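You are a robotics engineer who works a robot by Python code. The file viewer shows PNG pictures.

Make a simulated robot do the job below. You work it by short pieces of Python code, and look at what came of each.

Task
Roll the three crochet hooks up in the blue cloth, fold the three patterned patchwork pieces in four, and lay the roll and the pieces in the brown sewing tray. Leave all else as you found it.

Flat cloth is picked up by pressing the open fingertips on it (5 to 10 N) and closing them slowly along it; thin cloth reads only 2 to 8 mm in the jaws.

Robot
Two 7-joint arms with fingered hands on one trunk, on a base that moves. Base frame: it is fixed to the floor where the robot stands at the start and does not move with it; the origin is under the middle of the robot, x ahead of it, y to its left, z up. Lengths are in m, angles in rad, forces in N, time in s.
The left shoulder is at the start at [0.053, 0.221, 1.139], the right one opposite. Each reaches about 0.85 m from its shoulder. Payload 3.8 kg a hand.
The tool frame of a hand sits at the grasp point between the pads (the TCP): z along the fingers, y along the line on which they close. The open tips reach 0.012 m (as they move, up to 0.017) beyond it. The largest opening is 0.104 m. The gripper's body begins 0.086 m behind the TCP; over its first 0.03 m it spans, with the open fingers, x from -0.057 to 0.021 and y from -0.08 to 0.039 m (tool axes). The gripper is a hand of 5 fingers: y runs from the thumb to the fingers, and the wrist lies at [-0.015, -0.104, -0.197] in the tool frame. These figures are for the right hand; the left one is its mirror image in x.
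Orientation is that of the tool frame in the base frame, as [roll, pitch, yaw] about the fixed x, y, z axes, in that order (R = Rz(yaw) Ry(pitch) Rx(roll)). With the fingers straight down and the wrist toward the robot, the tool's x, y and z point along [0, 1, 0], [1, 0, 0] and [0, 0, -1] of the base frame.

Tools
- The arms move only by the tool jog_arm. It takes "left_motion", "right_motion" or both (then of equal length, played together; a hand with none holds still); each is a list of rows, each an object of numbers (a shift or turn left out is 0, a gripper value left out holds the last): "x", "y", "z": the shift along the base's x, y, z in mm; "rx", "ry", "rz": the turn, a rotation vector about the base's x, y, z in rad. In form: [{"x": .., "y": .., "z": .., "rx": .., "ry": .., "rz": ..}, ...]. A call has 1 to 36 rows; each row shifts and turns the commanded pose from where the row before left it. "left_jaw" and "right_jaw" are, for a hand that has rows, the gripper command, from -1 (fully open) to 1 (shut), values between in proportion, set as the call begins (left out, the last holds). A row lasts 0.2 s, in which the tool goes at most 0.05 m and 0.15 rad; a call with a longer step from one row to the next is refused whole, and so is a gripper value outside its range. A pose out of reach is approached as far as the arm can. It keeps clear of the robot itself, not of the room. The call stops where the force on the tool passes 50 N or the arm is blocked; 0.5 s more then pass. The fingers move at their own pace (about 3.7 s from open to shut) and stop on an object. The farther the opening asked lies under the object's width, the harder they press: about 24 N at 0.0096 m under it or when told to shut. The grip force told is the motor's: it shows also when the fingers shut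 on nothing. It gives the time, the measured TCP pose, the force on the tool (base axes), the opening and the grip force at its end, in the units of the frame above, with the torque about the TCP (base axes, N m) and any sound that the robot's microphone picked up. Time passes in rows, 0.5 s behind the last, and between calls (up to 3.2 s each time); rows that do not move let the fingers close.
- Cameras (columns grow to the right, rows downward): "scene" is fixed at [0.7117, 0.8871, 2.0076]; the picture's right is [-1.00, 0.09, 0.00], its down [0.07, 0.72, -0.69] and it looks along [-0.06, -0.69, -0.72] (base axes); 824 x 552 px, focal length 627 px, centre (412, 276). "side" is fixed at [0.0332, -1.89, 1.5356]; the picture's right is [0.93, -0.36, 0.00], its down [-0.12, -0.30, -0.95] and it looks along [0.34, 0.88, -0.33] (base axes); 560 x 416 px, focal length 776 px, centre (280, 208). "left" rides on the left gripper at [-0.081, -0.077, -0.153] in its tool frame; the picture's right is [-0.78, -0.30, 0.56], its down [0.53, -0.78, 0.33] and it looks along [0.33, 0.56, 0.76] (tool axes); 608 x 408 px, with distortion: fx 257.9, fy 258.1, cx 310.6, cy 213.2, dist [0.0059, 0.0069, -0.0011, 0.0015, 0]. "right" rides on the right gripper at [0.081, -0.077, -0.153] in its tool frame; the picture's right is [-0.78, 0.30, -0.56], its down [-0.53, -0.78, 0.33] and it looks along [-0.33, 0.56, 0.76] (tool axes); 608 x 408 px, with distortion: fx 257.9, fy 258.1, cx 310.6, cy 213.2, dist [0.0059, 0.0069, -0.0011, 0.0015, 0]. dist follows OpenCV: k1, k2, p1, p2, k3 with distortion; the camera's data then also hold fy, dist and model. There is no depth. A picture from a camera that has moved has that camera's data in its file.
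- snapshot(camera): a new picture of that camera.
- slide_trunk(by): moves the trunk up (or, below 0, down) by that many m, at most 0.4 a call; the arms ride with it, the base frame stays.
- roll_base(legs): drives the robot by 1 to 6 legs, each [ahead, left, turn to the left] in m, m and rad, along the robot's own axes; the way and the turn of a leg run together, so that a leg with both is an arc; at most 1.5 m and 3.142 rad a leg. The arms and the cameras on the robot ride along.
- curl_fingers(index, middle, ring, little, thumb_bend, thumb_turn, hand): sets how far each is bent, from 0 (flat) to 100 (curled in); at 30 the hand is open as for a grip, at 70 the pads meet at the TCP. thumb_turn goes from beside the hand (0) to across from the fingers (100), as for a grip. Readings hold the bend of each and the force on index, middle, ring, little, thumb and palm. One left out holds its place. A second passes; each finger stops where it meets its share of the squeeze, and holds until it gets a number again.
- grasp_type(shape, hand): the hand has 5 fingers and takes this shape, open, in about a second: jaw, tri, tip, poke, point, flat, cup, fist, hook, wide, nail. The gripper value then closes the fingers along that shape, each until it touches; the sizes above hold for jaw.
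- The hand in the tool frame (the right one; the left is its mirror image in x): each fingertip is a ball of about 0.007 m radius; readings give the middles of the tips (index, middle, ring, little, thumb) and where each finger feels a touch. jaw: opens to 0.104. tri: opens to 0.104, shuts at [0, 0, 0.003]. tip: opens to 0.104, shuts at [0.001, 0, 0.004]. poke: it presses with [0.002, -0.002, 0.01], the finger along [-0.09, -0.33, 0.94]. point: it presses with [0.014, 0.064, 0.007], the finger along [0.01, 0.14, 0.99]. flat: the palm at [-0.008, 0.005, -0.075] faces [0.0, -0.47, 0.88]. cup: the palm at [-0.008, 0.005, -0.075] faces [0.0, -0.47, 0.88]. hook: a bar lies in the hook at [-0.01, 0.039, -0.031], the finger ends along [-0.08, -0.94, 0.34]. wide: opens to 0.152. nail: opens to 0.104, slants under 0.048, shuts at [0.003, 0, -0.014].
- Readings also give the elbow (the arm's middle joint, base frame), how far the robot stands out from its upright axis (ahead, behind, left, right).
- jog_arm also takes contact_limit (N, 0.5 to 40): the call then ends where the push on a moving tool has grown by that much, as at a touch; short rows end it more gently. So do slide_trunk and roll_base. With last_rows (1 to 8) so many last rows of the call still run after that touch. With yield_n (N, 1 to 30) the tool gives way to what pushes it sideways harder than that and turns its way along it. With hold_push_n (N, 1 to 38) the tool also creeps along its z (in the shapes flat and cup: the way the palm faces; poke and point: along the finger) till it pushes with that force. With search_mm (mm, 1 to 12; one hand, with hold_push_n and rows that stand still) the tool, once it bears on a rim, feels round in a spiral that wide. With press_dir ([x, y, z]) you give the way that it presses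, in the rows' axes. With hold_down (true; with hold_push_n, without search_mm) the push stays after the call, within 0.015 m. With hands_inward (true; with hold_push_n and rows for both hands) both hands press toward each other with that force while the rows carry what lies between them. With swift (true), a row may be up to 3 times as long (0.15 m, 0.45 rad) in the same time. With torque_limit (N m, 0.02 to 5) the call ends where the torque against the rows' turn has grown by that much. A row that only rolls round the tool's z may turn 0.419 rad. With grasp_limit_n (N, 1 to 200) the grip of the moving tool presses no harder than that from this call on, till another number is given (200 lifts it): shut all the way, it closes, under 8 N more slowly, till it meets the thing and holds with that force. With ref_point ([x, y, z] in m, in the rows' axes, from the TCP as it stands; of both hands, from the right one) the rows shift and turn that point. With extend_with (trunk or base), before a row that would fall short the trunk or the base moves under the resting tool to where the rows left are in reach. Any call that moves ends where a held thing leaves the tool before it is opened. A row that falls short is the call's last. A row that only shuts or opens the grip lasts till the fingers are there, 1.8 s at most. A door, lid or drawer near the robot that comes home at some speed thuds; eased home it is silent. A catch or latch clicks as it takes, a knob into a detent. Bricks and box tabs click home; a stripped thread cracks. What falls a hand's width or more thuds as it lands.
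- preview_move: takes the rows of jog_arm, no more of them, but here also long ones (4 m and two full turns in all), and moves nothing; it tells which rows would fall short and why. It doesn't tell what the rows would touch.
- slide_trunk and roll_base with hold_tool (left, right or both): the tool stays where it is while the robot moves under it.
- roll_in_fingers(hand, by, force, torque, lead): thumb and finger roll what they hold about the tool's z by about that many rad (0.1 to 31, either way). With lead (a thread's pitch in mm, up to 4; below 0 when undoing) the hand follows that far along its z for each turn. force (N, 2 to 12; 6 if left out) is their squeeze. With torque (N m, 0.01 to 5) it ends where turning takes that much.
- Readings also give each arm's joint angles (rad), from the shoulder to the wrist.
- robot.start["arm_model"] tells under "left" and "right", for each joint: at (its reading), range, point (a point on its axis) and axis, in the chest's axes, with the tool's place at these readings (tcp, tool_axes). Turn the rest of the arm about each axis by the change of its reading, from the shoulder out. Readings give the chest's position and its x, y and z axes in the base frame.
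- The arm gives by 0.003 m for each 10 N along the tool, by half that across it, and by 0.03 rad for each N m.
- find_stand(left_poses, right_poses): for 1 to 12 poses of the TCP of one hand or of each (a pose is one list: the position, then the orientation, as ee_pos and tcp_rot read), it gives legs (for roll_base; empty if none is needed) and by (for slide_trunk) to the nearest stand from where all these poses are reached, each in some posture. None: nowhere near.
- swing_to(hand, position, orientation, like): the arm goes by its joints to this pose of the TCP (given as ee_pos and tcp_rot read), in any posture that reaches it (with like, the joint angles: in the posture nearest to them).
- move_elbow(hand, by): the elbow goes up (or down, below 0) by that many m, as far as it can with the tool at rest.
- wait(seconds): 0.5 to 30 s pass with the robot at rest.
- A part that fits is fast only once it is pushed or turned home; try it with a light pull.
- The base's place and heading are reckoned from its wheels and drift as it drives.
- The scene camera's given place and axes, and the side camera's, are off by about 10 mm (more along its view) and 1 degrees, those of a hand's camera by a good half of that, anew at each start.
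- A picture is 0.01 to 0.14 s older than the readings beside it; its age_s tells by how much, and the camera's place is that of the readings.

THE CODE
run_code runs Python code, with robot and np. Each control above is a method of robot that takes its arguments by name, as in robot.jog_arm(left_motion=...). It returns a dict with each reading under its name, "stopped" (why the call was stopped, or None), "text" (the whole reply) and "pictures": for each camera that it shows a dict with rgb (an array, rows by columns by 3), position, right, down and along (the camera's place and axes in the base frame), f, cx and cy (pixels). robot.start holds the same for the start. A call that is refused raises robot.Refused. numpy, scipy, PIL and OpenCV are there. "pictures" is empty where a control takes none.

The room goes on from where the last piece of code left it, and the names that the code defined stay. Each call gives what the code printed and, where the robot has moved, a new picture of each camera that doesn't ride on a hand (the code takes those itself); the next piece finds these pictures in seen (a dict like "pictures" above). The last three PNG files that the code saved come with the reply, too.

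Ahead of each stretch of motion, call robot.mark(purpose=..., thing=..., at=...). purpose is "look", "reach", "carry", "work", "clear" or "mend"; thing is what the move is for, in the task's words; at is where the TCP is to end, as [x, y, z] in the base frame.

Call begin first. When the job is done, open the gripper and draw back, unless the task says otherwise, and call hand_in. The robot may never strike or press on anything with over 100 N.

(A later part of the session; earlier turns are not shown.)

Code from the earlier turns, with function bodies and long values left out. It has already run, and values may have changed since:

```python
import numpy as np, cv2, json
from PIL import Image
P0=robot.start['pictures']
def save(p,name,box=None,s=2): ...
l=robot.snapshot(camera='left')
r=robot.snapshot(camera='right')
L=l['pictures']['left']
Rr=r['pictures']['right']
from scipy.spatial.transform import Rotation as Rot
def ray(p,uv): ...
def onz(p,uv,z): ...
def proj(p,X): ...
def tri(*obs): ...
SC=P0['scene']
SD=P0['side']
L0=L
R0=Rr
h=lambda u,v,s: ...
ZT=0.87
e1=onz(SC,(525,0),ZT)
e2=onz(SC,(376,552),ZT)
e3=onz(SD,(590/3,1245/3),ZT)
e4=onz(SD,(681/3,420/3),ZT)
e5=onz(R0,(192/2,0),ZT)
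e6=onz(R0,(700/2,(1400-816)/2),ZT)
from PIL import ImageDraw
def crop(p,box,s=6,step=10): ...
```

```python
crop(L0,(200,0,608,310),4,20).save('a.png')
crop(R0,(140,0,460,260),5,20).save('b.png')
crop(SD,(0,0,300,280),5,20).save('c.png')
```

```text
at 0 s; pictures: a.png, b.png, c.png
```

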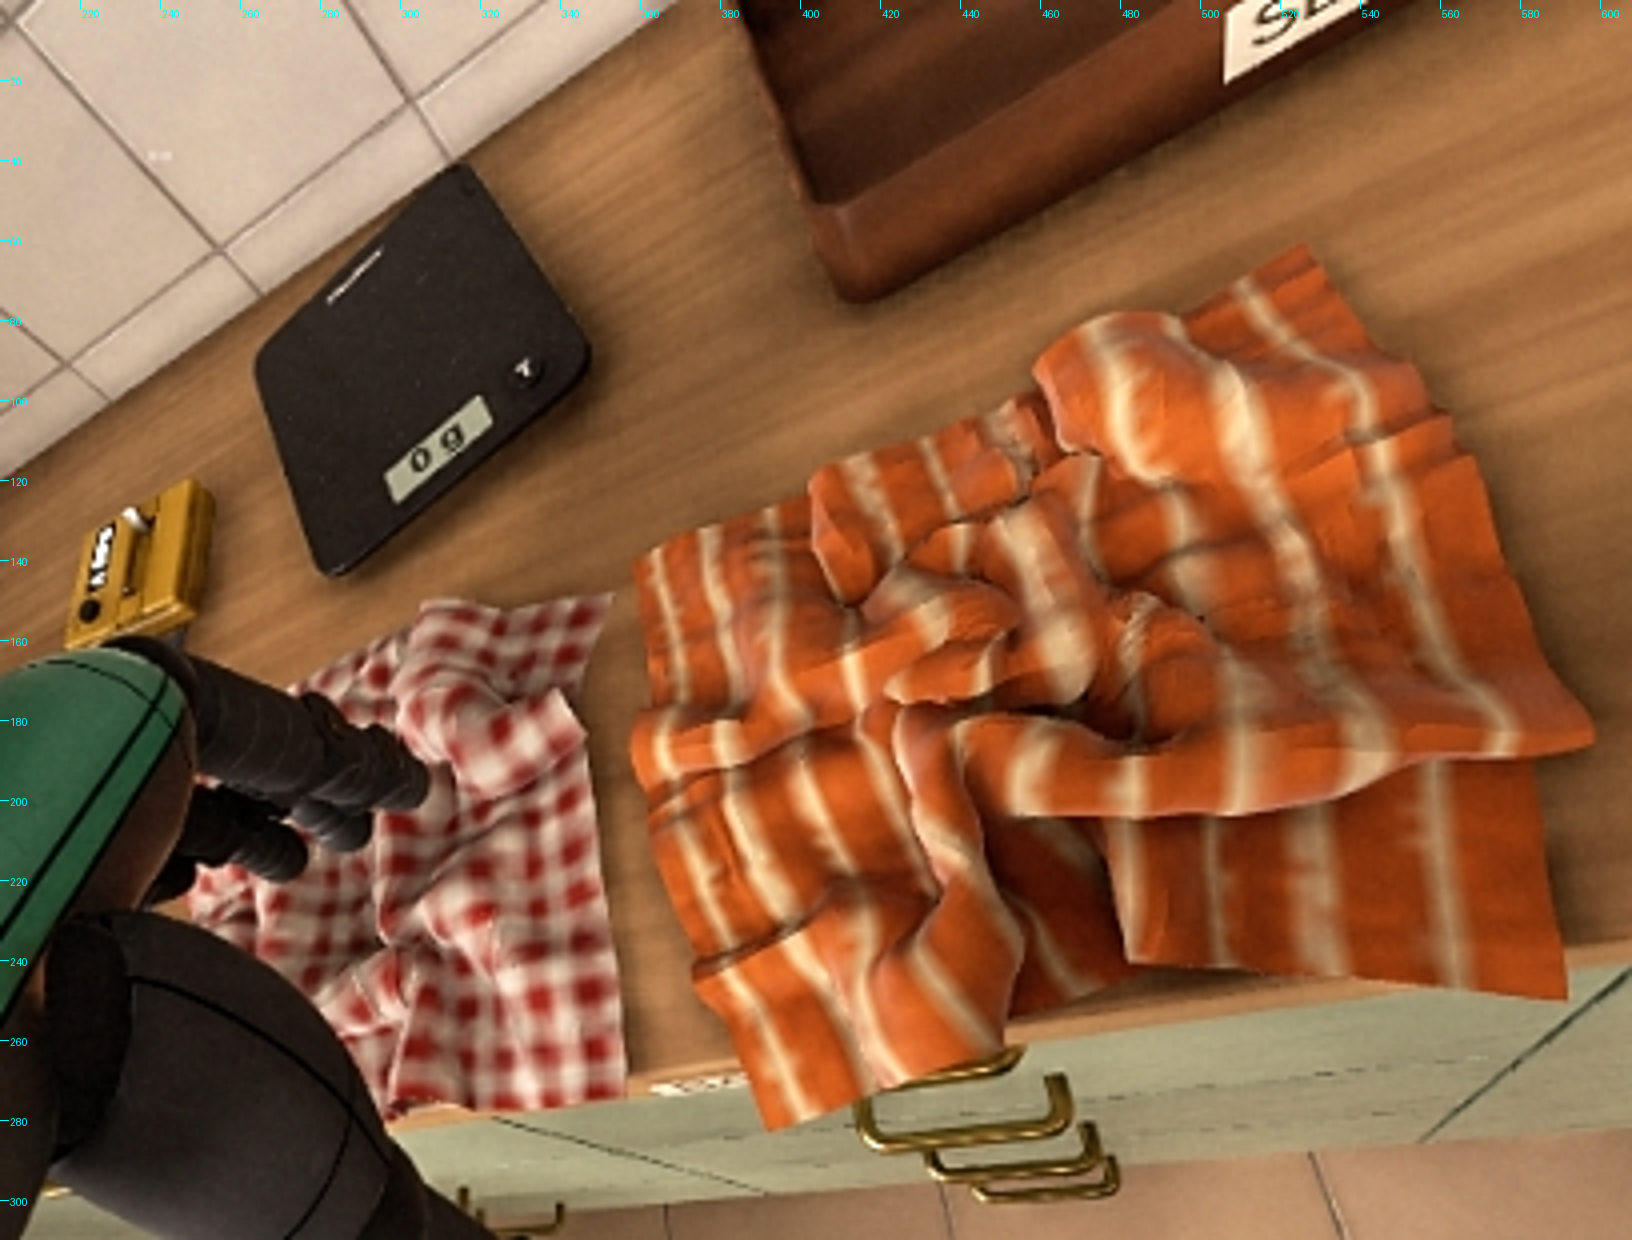

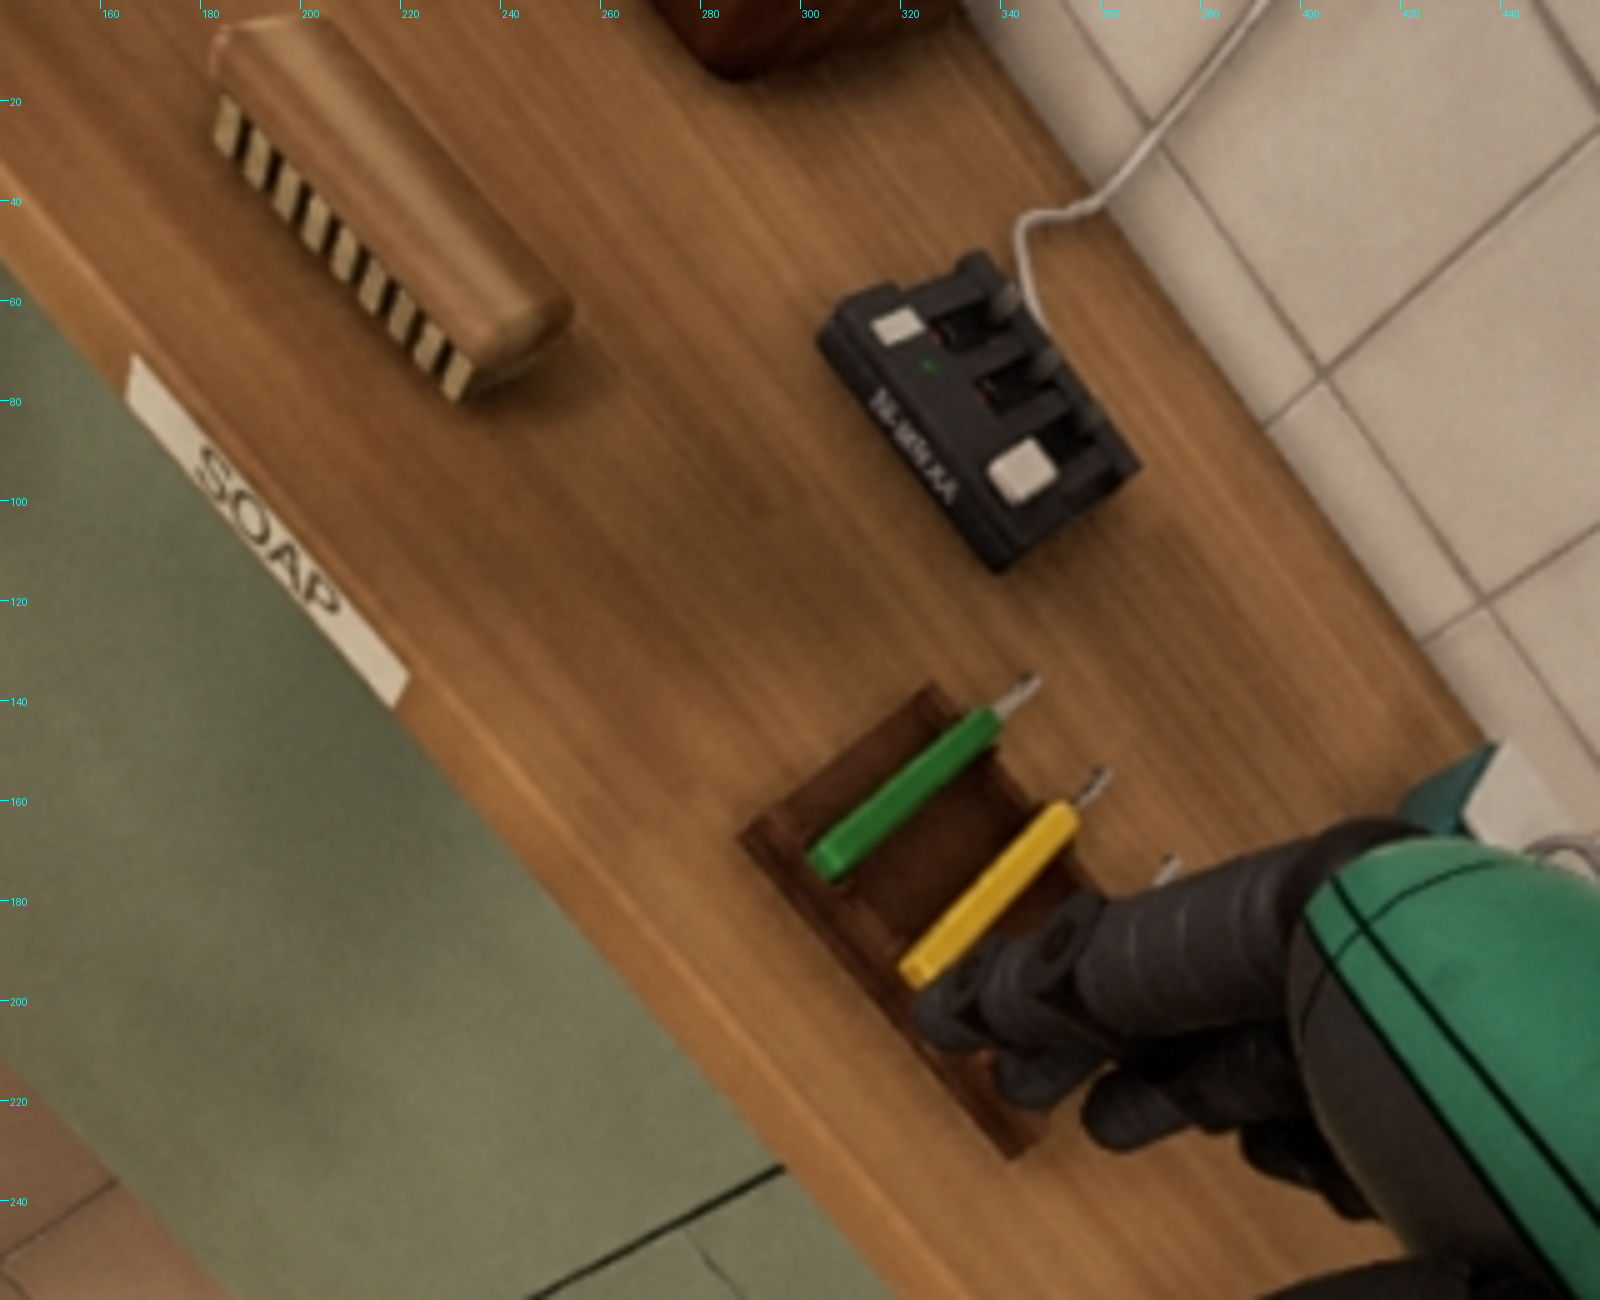

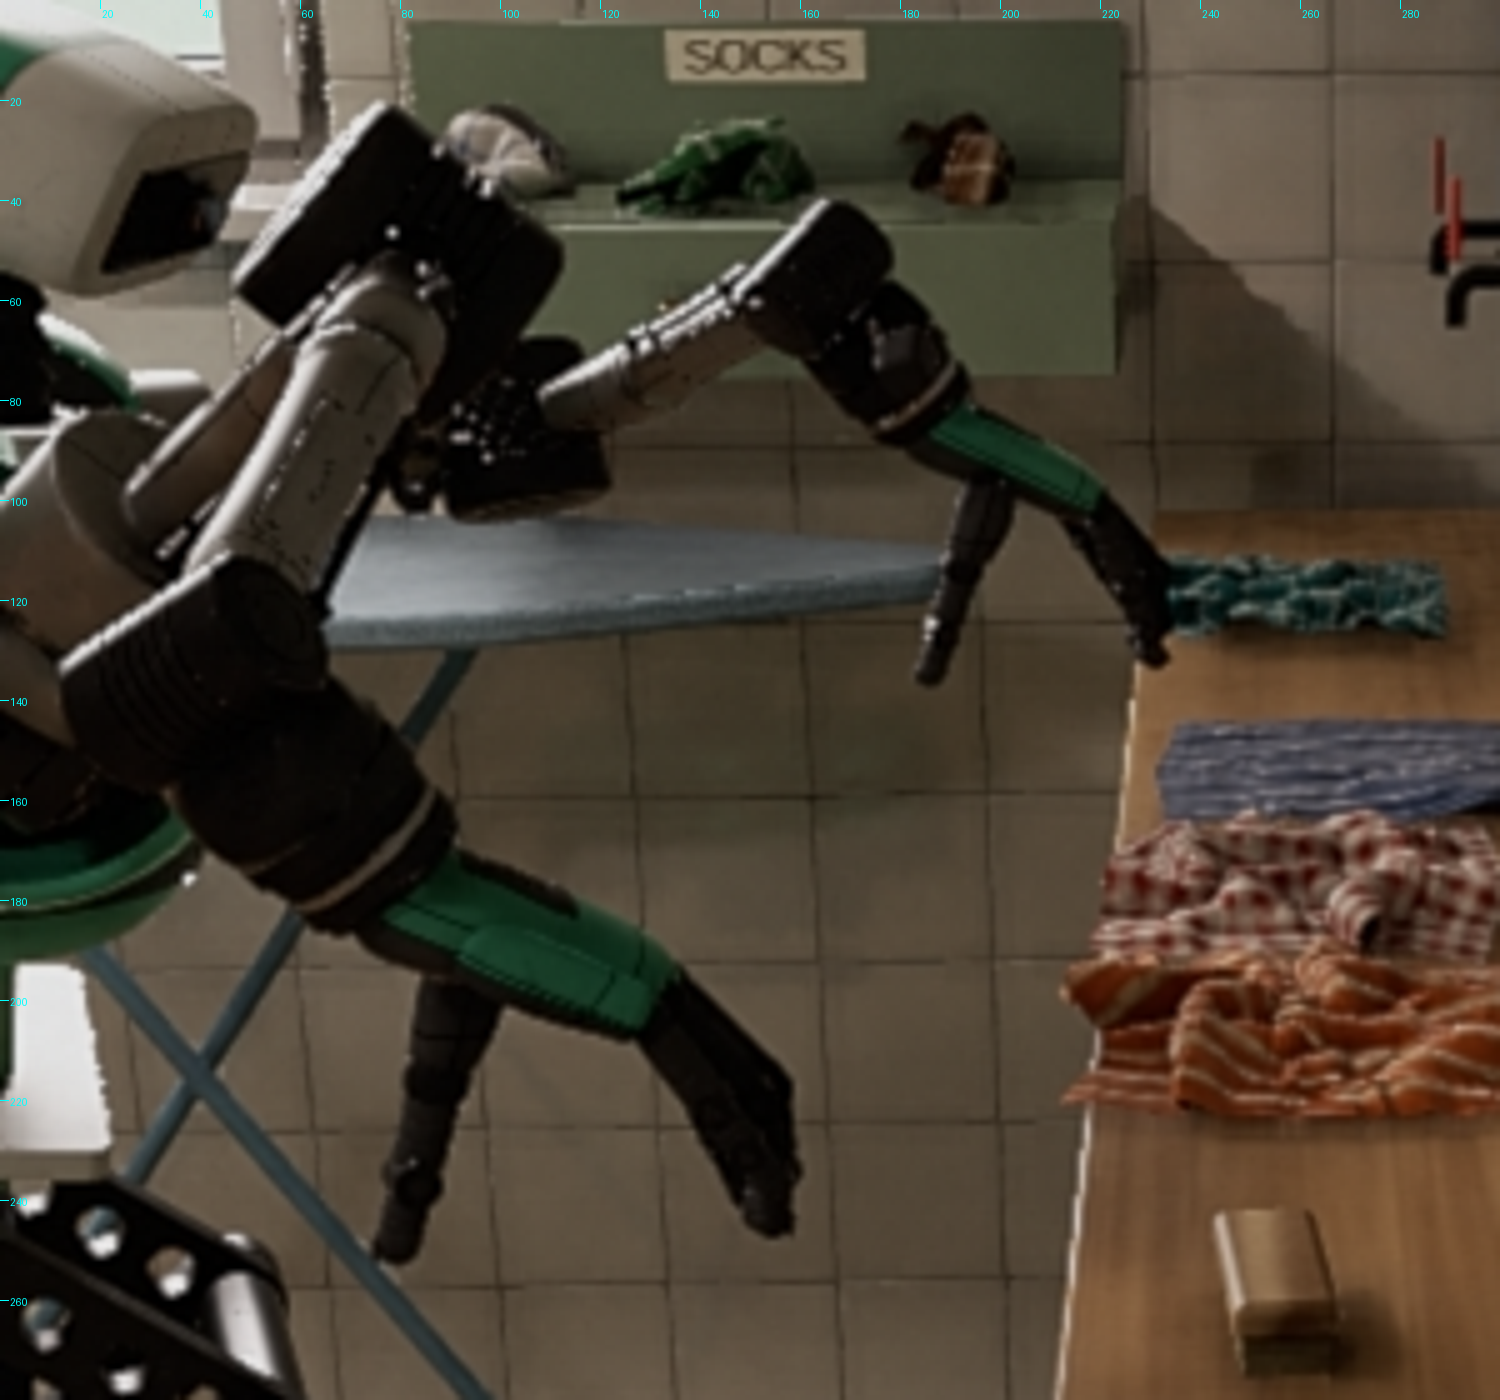

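```python
from scipy.optimize import least_squares
A=lambda x,y:('sc',(330+x/7,60+y/7));B=lambda x,y:('sc',(180+x/5,230+y/5));C=lambda x,y:('sd',(190+x/5,90+y/5))
Lq=lambda x,y:('l',(200+x/4,y/4));Rq=lambda x,y:('r',(140+x/5,y/5))
pts={
'oFR':([B(935,122),C(603,660),Lq(1305,243)],0.002),
'oFL':([B(829,457),Lq(632,565),C(553,517)],0.002),
'oNL':([B(1331,516),Lq(766,1131)],None),
'oNR':([Lq(1567,999),C(110,652)],None),
'cFR':([B(836,478),Lq(615,593)],0.002),
'cNR':([B(1277,574),Lq(627,1098),C(138,500)],0.002),
'd1':([B(527,480),Lq(481,397)],None),'d2':([B(582,478),Lq(493,421)],None),'d3':([B(577,585),Lq(396,505)],None),'d4':([B(519,587),Lq(386,477)],None),
'T':([B(554,436),Lq(525,368),C(765,461)],None),
'gt':([A(615,603),C(643,1080),Rq(1038,680)],None),
'gs':([A(703,610),C(538,1082),Rq(990,720)],None),
'ge':([A(958,643),C(230,1086),Rq(820,866)],None),
'yt':([A(636,545),C(660,1135),Rq(1108,770)],None),
'ys':([A(726,551),C(546,1138),Rq(1066,812)],None),
'ye':([A(974,582),C(226,1143),Rq(913,974)],None),
'rt':([A(657,490),C(668,1197),Rq(1177,858)],None),
'rs':([A(745,495),C(552,1200)],None),
're':([A(994,528),C(226,1206)],None),
'btn':([A(434,642),C(802,966),Rq(1023,468)],None),
'led':([A(398,729),C(788,922),Rq(928,365)],None),
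'lab':([A(385,757),C(780,905),Rq(897,327)],None),
'rackNL':([A(950,714),Rq(737,838)],0.0),
'rackNR':([C(217,1293),Rq(1013,1161)],0.0),
'knob':([B(286,1004),Lq(90,609),C(702,304)],None),
'bFL':([B(146,1453),C(648,269)],0.002),
}
def toolR(r,hand): return Rot.from_euler('xyz',r[hand+'_tcp_rot']).as_matrix()
def tips(r,hand): return np.array(r[hand+'_ee_pos'])+np.array(r[hand+'_fingertips'])@toolR(r,hand).T
TL=tips(robot.start,'left');TR=tips(robot.start,'right')
known=[(TL[4],'sd',(186,134),1.2),(TR[4],'sd',(79.4,248.6),1.2),(TL[4],'sc',(478.5,279),1.5),(TR[4],'sc',(560.5,105),1.5),
 (TL[0],'l',(302,196),2.5),(TR[0],'r',(329,203),2.5),(TL[1],'l',(287,207),2.5),(TR[1],'r',(346,215),2.5)]
cams={'sc':SC,'sd':SD,'l':L0,'r':R0}
def adj(p,d):
    # d: shift (cam axes), rotvec (cam axes)
    M=np.stack([p['right'],p['down'],p['along']],1)
    q=dict(p);q['position']=np.array(p['position'])+M@d[:3]
    M2=M@Rot.from_rotvec(d[3:]).as_matrix()
    q['right'],q['down'],q['along']=M2.T
    return q
names=list(pts)
X0=np.array([tri(*[(cams[c],uv) for c,uv in pts[n][0]])[0] for n in names])
def res(x):
    cs={k:adj(cams[k],x[6*i:6*i+6]) for i,k in enumerate(cams)}
    zt=x[24];X=x[25:].reshape(-1,3);r=[]
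    for i,k in enumerate(cams):
        s=1 if i<2 else 0.6
        r+=list(x[6*i:6*i+3]/(np.array([.007,.007,.012])*s))+list(x[6*i+3:6*i+6]/(0.012*s))
    for n,Xi in zip(names,X):
        for c,uv in pts[n][0]: r+=list((proj(cs[c],Xi)[0]-uv)/0.6)
        if pts[n][1] is not None: r.append((Xi[2]-zt-pts[n][1])/0.002)
    for Xk,c,uv,s in known: r+=list((proj(cs[c],Xk)[0]-uv)/s)
    return np.array(r)
sol=least_squares(res,np.r_[np.zeros(24),0.87,X0.ravel()],loss='soft_l1')
x=sol.x;print(x[:24].reshape(4,6).round(4),x[24],sol.cost,np.abs(sol.fun).max())
CAL={k:x[6*i:6*i+6].copy() for i,k in enumerate(['scene','side','left','right'])}
XP=dict(zip(names,x[25:].reshape(-1,3)))
for n in names: print(n,XP[n].round(4))
print(sol.fun[-16:].round(1))
```

```text
[[-0.0014  0.001  -0.0026  0.0073 -0.0049  0.005 ]
 [-0.0018  0.0051 -0.0093 -0.0054 -0.0049 -0.0047]
 [-0.0023  0.0013 -0.0047 -0.003  -0.0017 -0.004 ]
 [-0.003  -0.0046  0.0112  0.0067 -0.0035  0.0036]] 0.8801775957963277 15.19733543824476 1.5532410932049787
oFR [ 0.7273 -0.2861  0.8824]
oFL [ 0.7895 -0.0662  0.8812]
oNL [ 0.5592 -0.0089  0.8798]
oNR [ 0.5081 -0.1873  0.8811]
cFR [ 0.7845 -0.054   0.88  ]
cNR [0.5879 0.0276 0.8848]
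d1 [ 0.9242 -0.0493  0.8984]
d2 [ 0.8997 -0.0483  0.9004]
d3 [0.9    0.0126 0.8994]
d4 [0.9252 0.0114 0.8983]
T [ 0.9131 -0.0735  0.9014]
gt [ 0.551  -0.7355  0.8989]
gs [ 0.5142 -0.7233  0.899 ]
ge [ 0.4073 -0.6872  0.8985]
yt [ 0.5381 -0.778   0.899 ]
ys [ 0.5    -0.7654  0.8997]
ye [ 0.3928 -0.7299  0.8993]
rt [ 0.5231 -0.82    0.8989]
rs [ 0.4844 -0.8094  0.8997]
re [ 0.3787 -0.7733  0.8992]
btn [ 0.6346 -0.6922  0.9117]
led [ 0.6539 -0.6401  0.9051]
lab [ 0.6597 -0.622   0.9042]
rackNL [ 0.4125 -0.6637  0.8793]
rackNR [ 0.3681 -0.7967  0.8803]
knob [1.0063 0.2165 0.9067]
bFL [1.0442 0.3839 0.8836]
[-0.3 -0.7  0.6  0.6  0.2 -0.4 -0.3  0.4 -0.5 -0.  -0.1  0.6 -0.5 -0.2
 -0.7 -0.1]
at 0 s; pictures: none, as the robot has not moved
```

```python
ZT=0.880
def cal(p,name): return adj(p,CAL[name])
sc0=cal(SC,'scene');sd0=cal(SD,'side');l0=cal(L0,'left');r0=cal(R0,'right')
e1=onz(sc0,(525,0),ZT);e2=onz(sc0,(180+992/5,230+1608/5),ZT);print(e1,e2,np.arctan2(*(e2-e1)[:2]))
e3=onz(sd0,(190+57/5,90+1398/5),ZT);e4=onz(sd0,(190+186/5,90+240/5),ZT);print(e3,e4,np.arctan2(*(e4-e3)[:2]))
YAW=-0.324
U=np.array([np.cos(YAW),np.sin(YAW),0]);V=np.array([-np.sin(YAW),np.cos(YAW),0]);Z=np.array([0,0,1.])
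RC=np.stack([U,V,Z],1)
def W(u,v,z): return u*U+v*V+z*Z
def Cn(X): return (np.asarray(X)@RC)
print([Cn(e).round(3) for e in (e1,e2,e3,e4)])
def top(p,ur,vr,z=None,res=0.001,grid=0.05,marks=()):
    z=ZT if z is None else z
    us=np.arange(ur[1],ur[0],-res)-res/2;vs=np.arange(vr[1],vr[0],-res)-res/2
    UU,VV=np.meshgrid(us,vs,indexing='ij')
    X=UU[...,None]*U+VV[...,None]*V+z*Z
    uv=proj(p,X.reshape(-1,3)).reshape(len(us),len(vs),2).astype(np.float32)-0.5
    im=Image.fromarray(cv2.remap(p['rgb'],uv[...,0],uv[...,1],cv2.INTER_CUBIC))
    d=ImageDraw.Draw(im,'RGBA')
    for u in np.arange(np.ceil(ur[0]/grid)*grid,ur[1],grid):
        y=(ur[1]-u)/res;d.line([0,y,im.width,y],fill=(0,255,255,60));d.text((2,y-11),'%.2f'%u,fill='cyan')
    for v in np.arange(np.ceil(vr[0]/grid)*grid,vr[1],grid):
        xx=(vr[1]-v)/res;d.line([xx,0,xx,im.height],fill=(0,255,255,60));d.text((xx+2,2),'%.2f'%v,fill='cyan')
    for m in marks:
        xx=(vr[1]-m[1])/res;y=(ur[1]-m[0])/res;d.ellipse([xx-4,y-4,xx+4,y+4],outline='yellow',width=2)
    return im
top(sc0,(0.45,1.2),(-0.8,0.9)).save('a.png')
top(sd0,(0.45,1.2),(-0.2,1.7),res=0.0012).save('b.png')
for n in ['gt','gs','ge','yt','ys','ye','rt','rs','re','oFR','oFL','oNL','oNR','cFR','cNR','bFL','rackNL','rackNR']: print(n,Cn(XP[n]).round(4))
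# wall cabinet / shelf
print('cab bottom corner',Cn(tri((sc0,(415/2,535/2)),(sd0,(1128/3,178/3)))[0]),tri((sc0,(415/2,535/2)),(sd0,(1128/3,178/3)))[1])
```

```text
[-0.02361384 -1.8121157   0.88      ] [0.74127502 0.46680056 0.88      ] 0.32382251902464343
[ 0.30010385 -0.84187869  0.88      ] [0.7868435  0.58439906 0.88      ] 0.32887259599594915
[array([ 0.555, -1.725,  0.88 ]), array([0.554, 0.679, 0.88 ]), array([ 0.553, -0.703,  0.88 ]), array([0.56 , 0.804, 0.88 ])]
gt [ 0.7565 -0.5218  0.8989]
gs [ 0.7177 -0.522   0.899 ]
ge [ 0.6049 -0.5217  0.8985]
yt [ 0.7578 -0.5662  0.899 ]
ys [ 0.7177 -0.5664  0.8997]
ye [ 0.6048 -0.5668  0.8993]
rt [ 0.757  -0.6108  0.8989]
rs [ 0.7169 -0.6131  0.8997]
re [ 0.6052 -0.6125  0.8992]
oFR [ 0.7805 -0.0396  0.8824]
oFL [0.7695 0.1886 0.8812]
oNL [0.5329 0.1696 0.8798]
oNR [ 0.5413 -0.0158  0.8811]
cFR [0.7609 0.1986 0.88  ]
cNR [0.5485 0.2134 0.8848]
bFL [0.8677 0.6964 0.8836]
rackNL [ 0.6023 -0.4978  0.8793]
rackNR [ 0.6026 -0.6381  0.8803]
cab bottom corner [0.97102177 0.36091395 1.2003    ] [0.0205, 0.0205]
at 0 s; pictures: a.png, b.png
```

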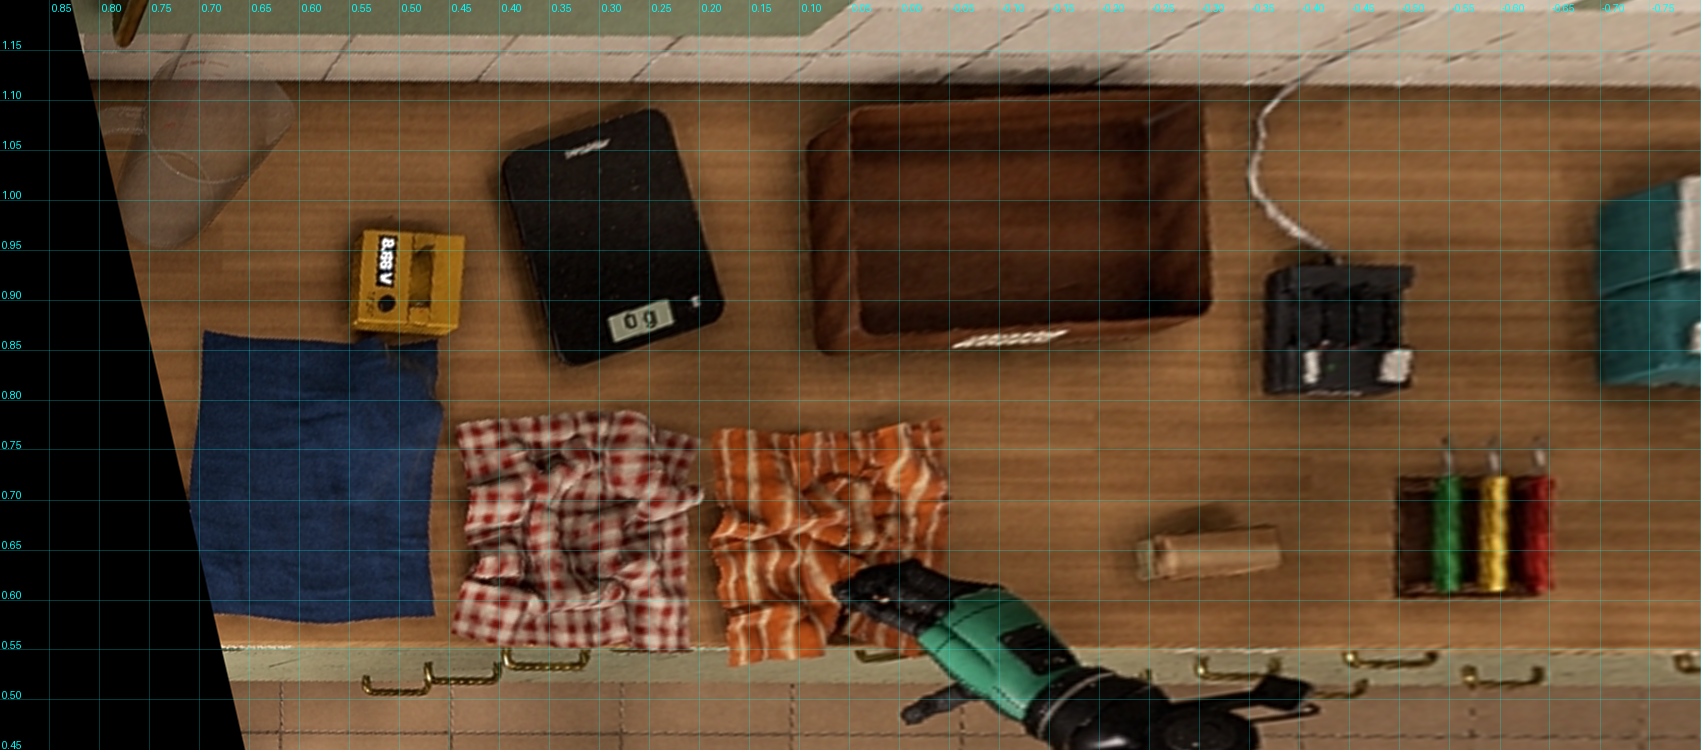

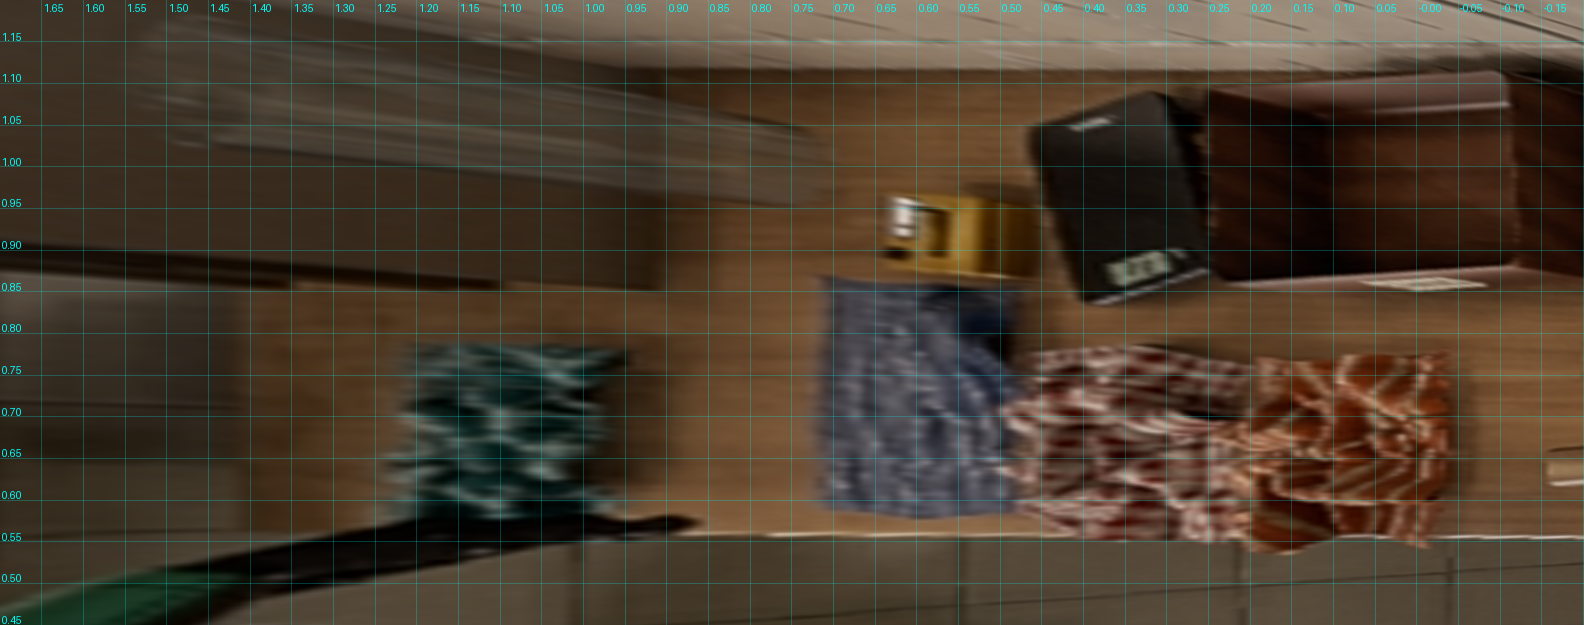

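```python
def vline(*obs):
    # line along V seen in several cameras -> (u,z)
    A_=[];b_=[]
    for p,uv in obs:
        o,d=ray(p,uv);o=Cn(o);d=Cn(d);n=np.array([d[2],-d[0]]);n/=np.linalg.norm(n);A_.append(n);b_.append(n@o[[0,2]])
    return np.linalg.lstsq(np.array(A_),np.array(b_),rcond=None)[0]
print('cab bottom front',vline((sc0,(415/2,535/2)),(sd0,(1128/3,178/3))),vline((sc0,(200/2,870/2)),(sd0,(1680/3,690/3))))
print('stand top front-right corner',tri((sd0,(922/3,203/3)),(l0,(115/2,365/2))),Cn(tri((sd0,(922/3,203/3)),(l0,(115/2,365/2)))[0]))
print('tap',Cn(tri((sd0,(873/3,190/3)),(l0,(20/2,455/2)))[0]),tri((sd0,(873/3,190/3)),(l0,(20/2,455/2)))[1])
for z in (0.8,0.85,0.9): print('board tip',z,Cn(onz(sd0,(188,115),z)),'near edge',Cn(onz(sd0,(65,124),z)))
print('board foot',Cn(onz(sd0,(355/3,995/3),0.01)),Cn(onz(sd0,(393/3,872/3),0.01)),'wall foot',Cn(onz(sd0,(500/3,860/3),0.0)))
for z in (0.2,0.3): print('base outline',z,[onz(sc0,(a/2,b/2),z).round(2)[:2] for a,b in [(1068,830),(1090,785),(1100,1000),(1160,1090),(1420,940)]])
AM=robot.start['arm_model']
def fk(hand,q):
    m=AM[hand];T=np.eye(4);pts_=[]
    for i in range(7):
        a=np.array(m['axis'][i]);a/=np.linalg.norm(a);p=np.array(m['point'][i])
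        pts_.append((T@np.r_[p,1])[:3])
        R_=Rot.from_rotvec(a*(q[i]-m['at'][i])).as_matrix();Ti=np.eye(4);Ti[:3,:3]=R_;Ti[:3,3]=p-R_@p;T=T@Ti
    return (T@np.r_[m['tcp'],1])[:3],T[:3,:3]@np.array(m['tool_axes']).T,np.array(pts_)
R_DOWN=np.array([[0,1,0],[1,0,0],[0,0,-1.]]).T
def ori(yaw=0,tilt=0,lean=0):
    # degrees; yaw to the left of the counter's u; tilt>0: fingers point ahead; lean>0: fingers point to the left
    return RC@Rot.from_euler('z',yaw,degrees=True).as_matrix()@Rot.from_euler('x',lean,degrees=True).as_matrix()@Rot.from_euler('y',-tilt,degrees=True).as_matrix()@R_DOWN
def ik(hand,pos,R_,chest,n=24,seed=0):
    cp,cR=chest;pt=cR.T@(pos-cp);Rt=cR.T@R_;rg=np.array(AM[hand]['range']);rs=np.random.RandomState(seed);out=[]
    for k in range(n):
        q0=np.array(AM[hand]['at']) if k==0 else rg[:,0]+(rg[:,1]-rg[:,0])*rs.uniform(.1,.9,7)
        def f(q):
            p,R2,_=fk(hand,q);return np.r_[(p-pt)*5,Rot.from_matrix(R2@Rt.T).as_rotvec()]
        s=least_squares(f,q0,bounds=(rg[:,0],rg[:,1]),max_nfev=40)
        if s.cost<1e-6:
            out.append((np.minimum(s.x-rg[:,0],rg[:,1]-s.x).min(),s.x,Cn(cp+cR@fk(hand,s.x)[2][3])))
    return sorted(out,key=lambda t:-t[0])
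ch=(np.array(robot.start['chest position']),np.array(robot.start['chest axes']).T)
for hd in('left','right'):
    p,R_,_=fk(hd,robot.start[hd+'_joint angles']);print(ch[0]+ch[1]@p,robot.start[hd+'_ee_pos'])
def P6(pos,R_): return list(map(float,pos))+list(map(float,Rot.from_matrix(R_).as_euler('xyz')))
print(robot.find_stand(left_poses=[P6(W(.66,-.522,.9),ori(-90))],right_poses=[P6(W(.66,-.612,.9),ori(90))])['text'])
```

```text
cab bottom front [0.85829105 1.3289249 ] [0.84989625 1.33886286]
stand top front-right corner (array([1.0841, 0.5908, 1.1019]), [0.0012, 0.0012]) [0.83960614 0.90519555 1.1019    ]
tap [0.7941839  1.20566863 1.0911    ] [0.0196, 0.0196]
board tip 0.8 [0.37215269 1.53426618 0.8       ] near edge [-0.12214254  1.37796941  0.8       ]
board tip 0.85 [0.38978525 1.30764857 0.85      ] near edge [-0.07082837  1.16200197  0.85      ]
board tip 0.9 [0.40741781 1.08103097 0.9       ] near edge [-0.0195142   0.94603454  0.9       ]
board foot [0.09416997 1.0532397  0.01      ] [0.09176736 1.44126197 0.01      ] wall foot [0.24712352 1.49978721 0.        ]
base outline 0.2 [array([ 0.22, -0.18]), array([ 0.17, -0.26]), array([0.24, 0.11]), array([0.19, 0.25]), array([-0.27,  0.06])]
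base outline 0.3 [array([ 0.25, -0.12]), array([ 0.2, -0.2]), array([0.27, 0.15]), array([0.22, 0.28]), array([-0.22,  0.11])]
[ 0.55459371 -0.00624068  1.0606362 ] [0.5552, -0.0062, 1.06]
[ 0.20335903 -0.67724656  1.04754623] [0.2037, -0.6775, 1.0475]
legs: [[0.075, -0.525, 0.0]]
by: 0.0
at 0 s; pictures: scene, side
```

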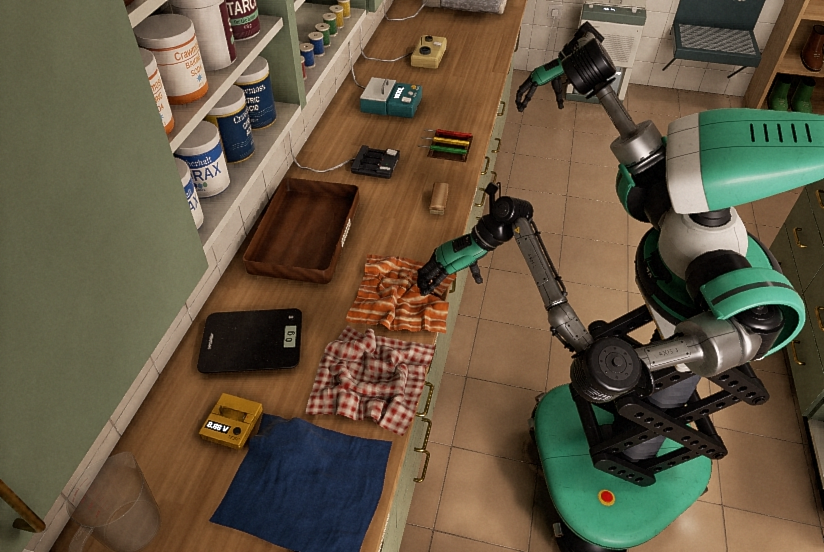

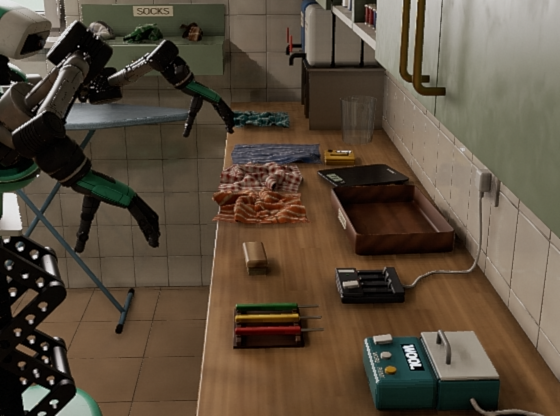

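```python
def chest_at(u,v,dz=0,head=0):
    Rb=RC@Rot.from_euler('z',head).as_matrix()
    return (W(u,v,0)+Rb@np.array([0.0163,0,1.1445+dz]),Rb@ch[1])
np.set_printoptions(precision=3,suppress=True,linewidth=170)
tests=[('pickL','left',(.66,-.522,.9),(-90,0),-.5),('pickR','right',(.66,-.612,.9),(90,0),-.5),('pickR2','right',(.66,-.566,.9),(90,0),-.2),
('placeR','right',(.68,.585,.89),(0,25),.585),('edgeR','right',(.6,.495,.885),(15,0),.585),('gtp-','right',(.72,.585,.91),(0,-55),.585),('gtp-b','right',(.62,.585,.91),(0,-55),.585),
('flat','right',(.6,.585,.91),(0,28),.585),('flat2','right',(.85,.585,.91),(0,28),.585),('hang','right',(.56,.465,1.16),(10,20),.585),('tray','right',(.96,-.1,.92),(0,25),.1)]
for ub,dz in((.1,0),(.16,0),(.16,.12),(.16,.2)):
    print('--',ub,dz)
    for n,hd,p,o,vb in tests:
        s=ik(hd,W(*p),ori(*o),chest_at(ub,vb,dz),n=6)
        print(n,len(s),*((round(s[0][0],2),s[0][1],s[0][2]) if s else ()))
```

```text
-- 0.1 0
pickL 3 0.71 [ 1.36   0.338 -1.116  1.241  1.595 -1.293 -0.81 ] [ 0.426 -0.207  1.05 ]
pickR 1 0.7 [ 1.395  0.674 -1.191  1.353 -1.322  1.308  2.142] [ 0.392 -0.882  1.071]
pickR2 3 0.38 [ 1.385  0.916 -1.082  0.959 -1.215  1.628  1.593] [ 0.348 -0.637  1.087]
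placeR 2 0.51 [ 0.589  0.109 -0.719  1.861 -0.348 -1.308  0.75 ] [0.3   0.352 0.883]
edgeR 2 0.42 [ 0.901  0.704 -0.856  2.092  0.628 -1.468  0.75 ] [0.332 0.192 0.979]
gtp- 0
gtp-b 1 0.34 [ 1.789 -0.001 -1.892  0.694 -1.086  1.67  -2.484] [0.448 0.392 1.149]
flat 2 0.01 [ 1.761  0.465 -1.935  2.155 -2.851  1.562 -1.235] [0.429 0.258 1.139]
flat2 2 0.21 [ 1.735  0.169 -1.937  1.103 -2.65   0.843 -1.526] [0.448 0.342 1.132]
hang 3 0.19 [ 1.931  1.037 -1.157  2.321 -1.976  1.483 -2.047] [0.321 0.126 1.186]
tray 0
-- 0.16 0
pickL 2 0.9 [ 1.468  0.529 -1.36   1.566  1.72  -1.111 -0.638] [ 0.475 -0.156  1.078]
pickR 1 0.09 [ 0.767  0.242 -0.214  1.668 -2.079  1.918  2.186] [ 0.404 -0.785  0.923]
pickR2 3 0.27 [ 2.141 -0.017  2.292  1.331  1.253  1.621  0.512] [ 0.491 -0.438  1.24 ]
placeR 3 0.45 [ 1.272  0.523 -1.506  2.062  0.072 -1.542  1.512] [0.458 0.244 1.024]
edgeR 3 0.2 [ 0.981  0.871 -1.022  2.311  0.657 -1.457  0.96 ] [0.379 0.157 1.01 ]
gtp- 0
gtp-b 0
flat 2 0.06 [ 1.84   0.398 -2.021  2.315 -2.8    1.716 -1.081] [0.495 0.276 1.159]
flat2 3 0.06 [ 1.661  0.331 -1.79   1.442 -2.8    1.065 -1.525] [0.5   0.297 1.115]
hang 0
tray 1 0.91 [ 1.486  0.513 -1.397  1.001  0.601 -0.622  0.902] [ 0.478 -0.239  1.081]
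-- 0.16 0.12
pickL 3 0.69 [ 0.934  0.347 -0.923  1.436 -1.879  1.259  2.312] [ 0.428 -0.202  1.071]
pickR 2 0.93 [ 1.36   0.812 -1.538  1.54  -1.243  0.943  2.074] [ 0.424 -0.912  1.181]
pickR2 2 0.56 [ 0.912  1.012 -0.816  1.189 -1.297  1.449  1.533] [ 0.35  -0.657  1.147]
placeR 3 0.67 [ 0.714  0.43  -1.233  1.841 -0.37  -1.29   1.351] [0.372 0.268 1.03 ]
edgeR 2 0.09 [ 0.778  0.852 -1.156  2.148 -2.769  1.204 -2.151] [0.35  0.162 1.094]
gtp- 0
gtp-b 1 0.53 [ 1.67   0.133 -1.998  1.048  1.998 -1.379  0.817] [0.508 0.352 1.231]
flat 2 0.42 [ 0.351  0.411 -1.094  2.09  -0.671 -1.336  1.197] [0.284 0.271 0.989]
flat2 1 0.05 [ 1.814 -0.031 -2.511  1.218 -2.699  0.842 -0.856] [0.508 0.391 1.262]
hang 0
tray 4 0.67 [ 1.126  0.273 -0.834  0.709  0.239 -0.445  0.646] [ 0.465 -0.179  1.114]
-- 0.16 0.2
pickL 2 0.78 [ 1.059  0.381 -1.29   1.253 -1.635  0.948  2.196] [ 0.443 -0.196  1.172]
pickR 1 1.05 [ 1.103  0.707 -1.368  1.365 -1.367  0.939  1.954] [ 0.415 -0.889  1.204]
pickR2 1 0.0 [1.715 0.195 2.566 0.976 1.271 1.343 0.489] [ 0.499 -0.493  1.312]
placeR 2 0.79 [ 0.68   0.386 -1.321  1.614 -0.489 -1.153  1.528] [0.364 0.281 1.1  ]
edgeR 0
gtp- 0
gtp-b 2 0.46 [ 1.403  0.063 -1.816  0.814 -1.403  1.39  -2.405] [0.492 0.374 1.24 ]
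flat 1 0.32 [-0.226 -0.08  -0.566  1.866 -1.06  -0.666  0.91 ] [0.133 0.403 1.06 ]
flat2 0
hang 0
tray 0
at 0 s; pictures: none, as the robot has not moved
```

```python
S={'r':robot.start}
def upd(r):
    S['r']={**S['r'],**{k:v for k,v in r.items()}};return r
OFF=np.zeros(3)   # odometry minus room, in counter axes
def pose(hd): return np.array(S['r'][hd+'_ee_pos']),toolR(S['r'],hd)
def ang(R_):
    M=RC.T@R_@R_DOWN.T;e=Rot.from_matrix(M).as_euler('yxz',degrees=True);return np.array([e[2],-e[0],e[1]])
def show(r=None,hands=('left','right')):
    r=S['r']
    print('t',r['time_s'],'stopped:',r.get('stopped'),'base',Cn(np.r_[r['robot x, y, heading'][:2],0])[:2],round(r['robot x, y, heading'][2]-YAW,3))
    for hd in hands:
        p,R_=pose(hd)
        print(' ',hd,Cn(p).round(4).tolist(),'yaw/tilt/lean',ang(R_).round(1),'F',Cn(r[hd+'_force']).round(1),'open',r[hd+'_opening'],'grip',r[hd+'_grasp_force'],'ff',r[hd+'_finger forces'],'elb',Cn(r[hd+'_elbow']).round(2),'q',np.round(r[hd+'_joint angles'],2))
def drive(u,v,head=0.0,**kw):
    x,y,hh=S['r']['robot x, y, heading'];d=W(u,v,0)[:2]-[x,y];th=YAW+head-hh
    c,s=np.cos(hh),np.sin(hh);d=np.array([c*d[0]+s*d[1],-s*d[0]+c*d[1]])
    if abs(th)>1e-4:
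        Vm=np.array([[np.sin(th),-(1-np.cos(th))],[1-np.cos(th),np.sin(th)]])/th;d=np.linalg.solve(Vm,d)
    return upd(robot.roll_base(legs=[[float(d[0]),float(d[1]),float(th)]],**kw))
def mark(pu,th,at): robot.mark(purpose=pu,thing=th,at=[round(float(a),3) for a in W(*at)])
def snap(c): return cal(robot.snapshot(camera=c)['pictures'][c],c)
mark('reach','crochet hooks',(0.68,-0.51,1.16))
r=upd(robot.slide_trunk(by=0.10));print(r['text'][-900:])
r=drive(0.13,-0.50);print(r['text']);show()
l1=snap('left');r1=snap('right')
Image.fromarray(np.vstack([l1['rgb'],r1['rgb']])).resize((1216,1632),Image.LANCZOS).save('c.png')
```

```text
0.162, -0.857, 1.534, 0.574, -1.827, 0.873]
left_elbow: [0.3103, 0.2461, 1.1761]
right_ee_pos: [0.2048, -0.6783, 1.1457]
right_tcp_rot: [-3.135, 0.0, 1.567]
right_force: [-0.2, -0.4, 0.1]
right_torque: [0.04, -0.02, 0.02]
right_opening: 0.1037
right_grasp_force: 0.0
right_shape: jaw
right_bend: [30.0, 30.0, 30.0, 30.0, 30.0, 97.0]
right_finger forces: [0.0, 0.0, 0.0, 0.1, 0.0, 0.1]
right_fingertips: [[0.006, 0.058, 0.0038], [-0.0111, 0.0593, 0.0044], [-0.0279, 0.059, 0.0001], [-0.0431, 0.0574, -0.019], [-0.0001, -0.0588, 0.0013]]
right_joint angles: [2.388, 0.496, 1.513, 1.536, 1.463, 1.571, 1.11]
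right_elbow: [0.1989, -0.386, 1.413]
trunk travel left (down, up): [-0.317, 0.139]
robot x, y, heading: [-0.0024, -0.0001, 0.002]
stands out: [0.63, 0.32, 0.32, 0.74]
chest position: [-0.014, -0.0003, 1.2459]
chest axes: [[0.9986, 0.0001, -0.0533], [0.0, 1.0, 0.0004], [0.0533, -0.0004, 0.9986]]
time_s: 5.2
left_ee_pos: [0.4879, -0.699, 1.16]
left_tcp_rot: [3.138, -0.004, 1.255]
left_force: [0.1, -0.2, -0.2]
left_torque: [0.0, 0.0, -0.02]
left_opening: 0.1037
left_grasp_force: 0.0
left_shape: jaw
left_bend: [30.0, 30.0, 30.0, 30.0, 30.0, 97.0]
left_finger forces: [0.1, 0.1, 0.0, 0.0, 0.0, 0.0]
left_fingertips: [[-0.0062, 0.0585, 0.0036], [0.0113, 0.059, 0.0037], [0.0274, 0.0593, 0.0003], [0.0435, 0.0559, -0.0195], [-0.0002, -0.0596, 0.0021]]
left_joint angles: [1.326, 0.161, -0.859, 1.534, 0.576, -1.829, 0.873]
left_elbow: [0.334, -0.3801, 1.1769]
right_ee_pos: [-0.056, -1.2264, 1.1458]
right_tcp_rot: [-3.136, -0.002, 1.25]
right_force: [-0.2, -0.4, -0.1]
right_torque: [0.04, -0.03, 0.02]
right_opening: 0.1037
right_grasp_force: 0.1
right_shape: jaw
right_bend: [30.0, 30.0, 30.0, 30.0, 30.0, 97.0]
right_finger forces: [0.0, 0.0, 0.1, 0.0, 0.1, 0.1]
right_fingertips: [[0.006, 0.058, 0.0038], [-0.0111, 0.0593, 0.0044], [-0.0279, 0.059, 0.0001], [-0.0431, 0.0574, -0.019], [-0.0001, -0.0588, 0.0013]]
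right_joint angles: [2.389, 0.494, 1.511, 1.538, 1.461, 1.573, 1.11]
right_elbow: [0.0318, -0.9459, 1.4138]
trunk travel left (down, up): [-0.317, 0.139]
robot x, y, heading: [-0.0345, -0.5182, -0.319]
stands out: [0.63, 0.34, 0.33, 0.74]
chest position: [-0.0512, -0.5151, 1.2458]
chest axes: [[0.9485, -0.3122, -0.0531], [0.3128, 0.9498, 0.0024], [0.0497, -0.0188, 0.9986]]
t 5.2 stopped: None base [ 0.132 -0.502] 0.005
  left [0.685, -0.5073, 1.16] yaw/tilt/lean [0.5 0.2 0.2] F [ 0.2 -0.2 -0.2] open 0.1037 grip 0.0 ff [0.1, 0.1, 0.0, 0.0, 0.0, 0.0] elb [ 0.44 -0.25  1.18] q [ 1.33  0.16 -0.86  1.53  0.58 -1.83  0.87]
  right [0.3374, -1.1804, 1.1458] yaw/tilt/lean [ 0.2 -0.3  0.1] F [-0.1 -0.4 -0.1] open 0.1037 grip 0.1 ff [0.0, 0.0, 0.1, 0.0, 0.1, 0.1] elb [ 0.33 -0.89  1.41] q [2.39 0.49 1.51 1.54 1.46 1.57 1.11]
at 5 s; pictures: scene, side, c.png
```

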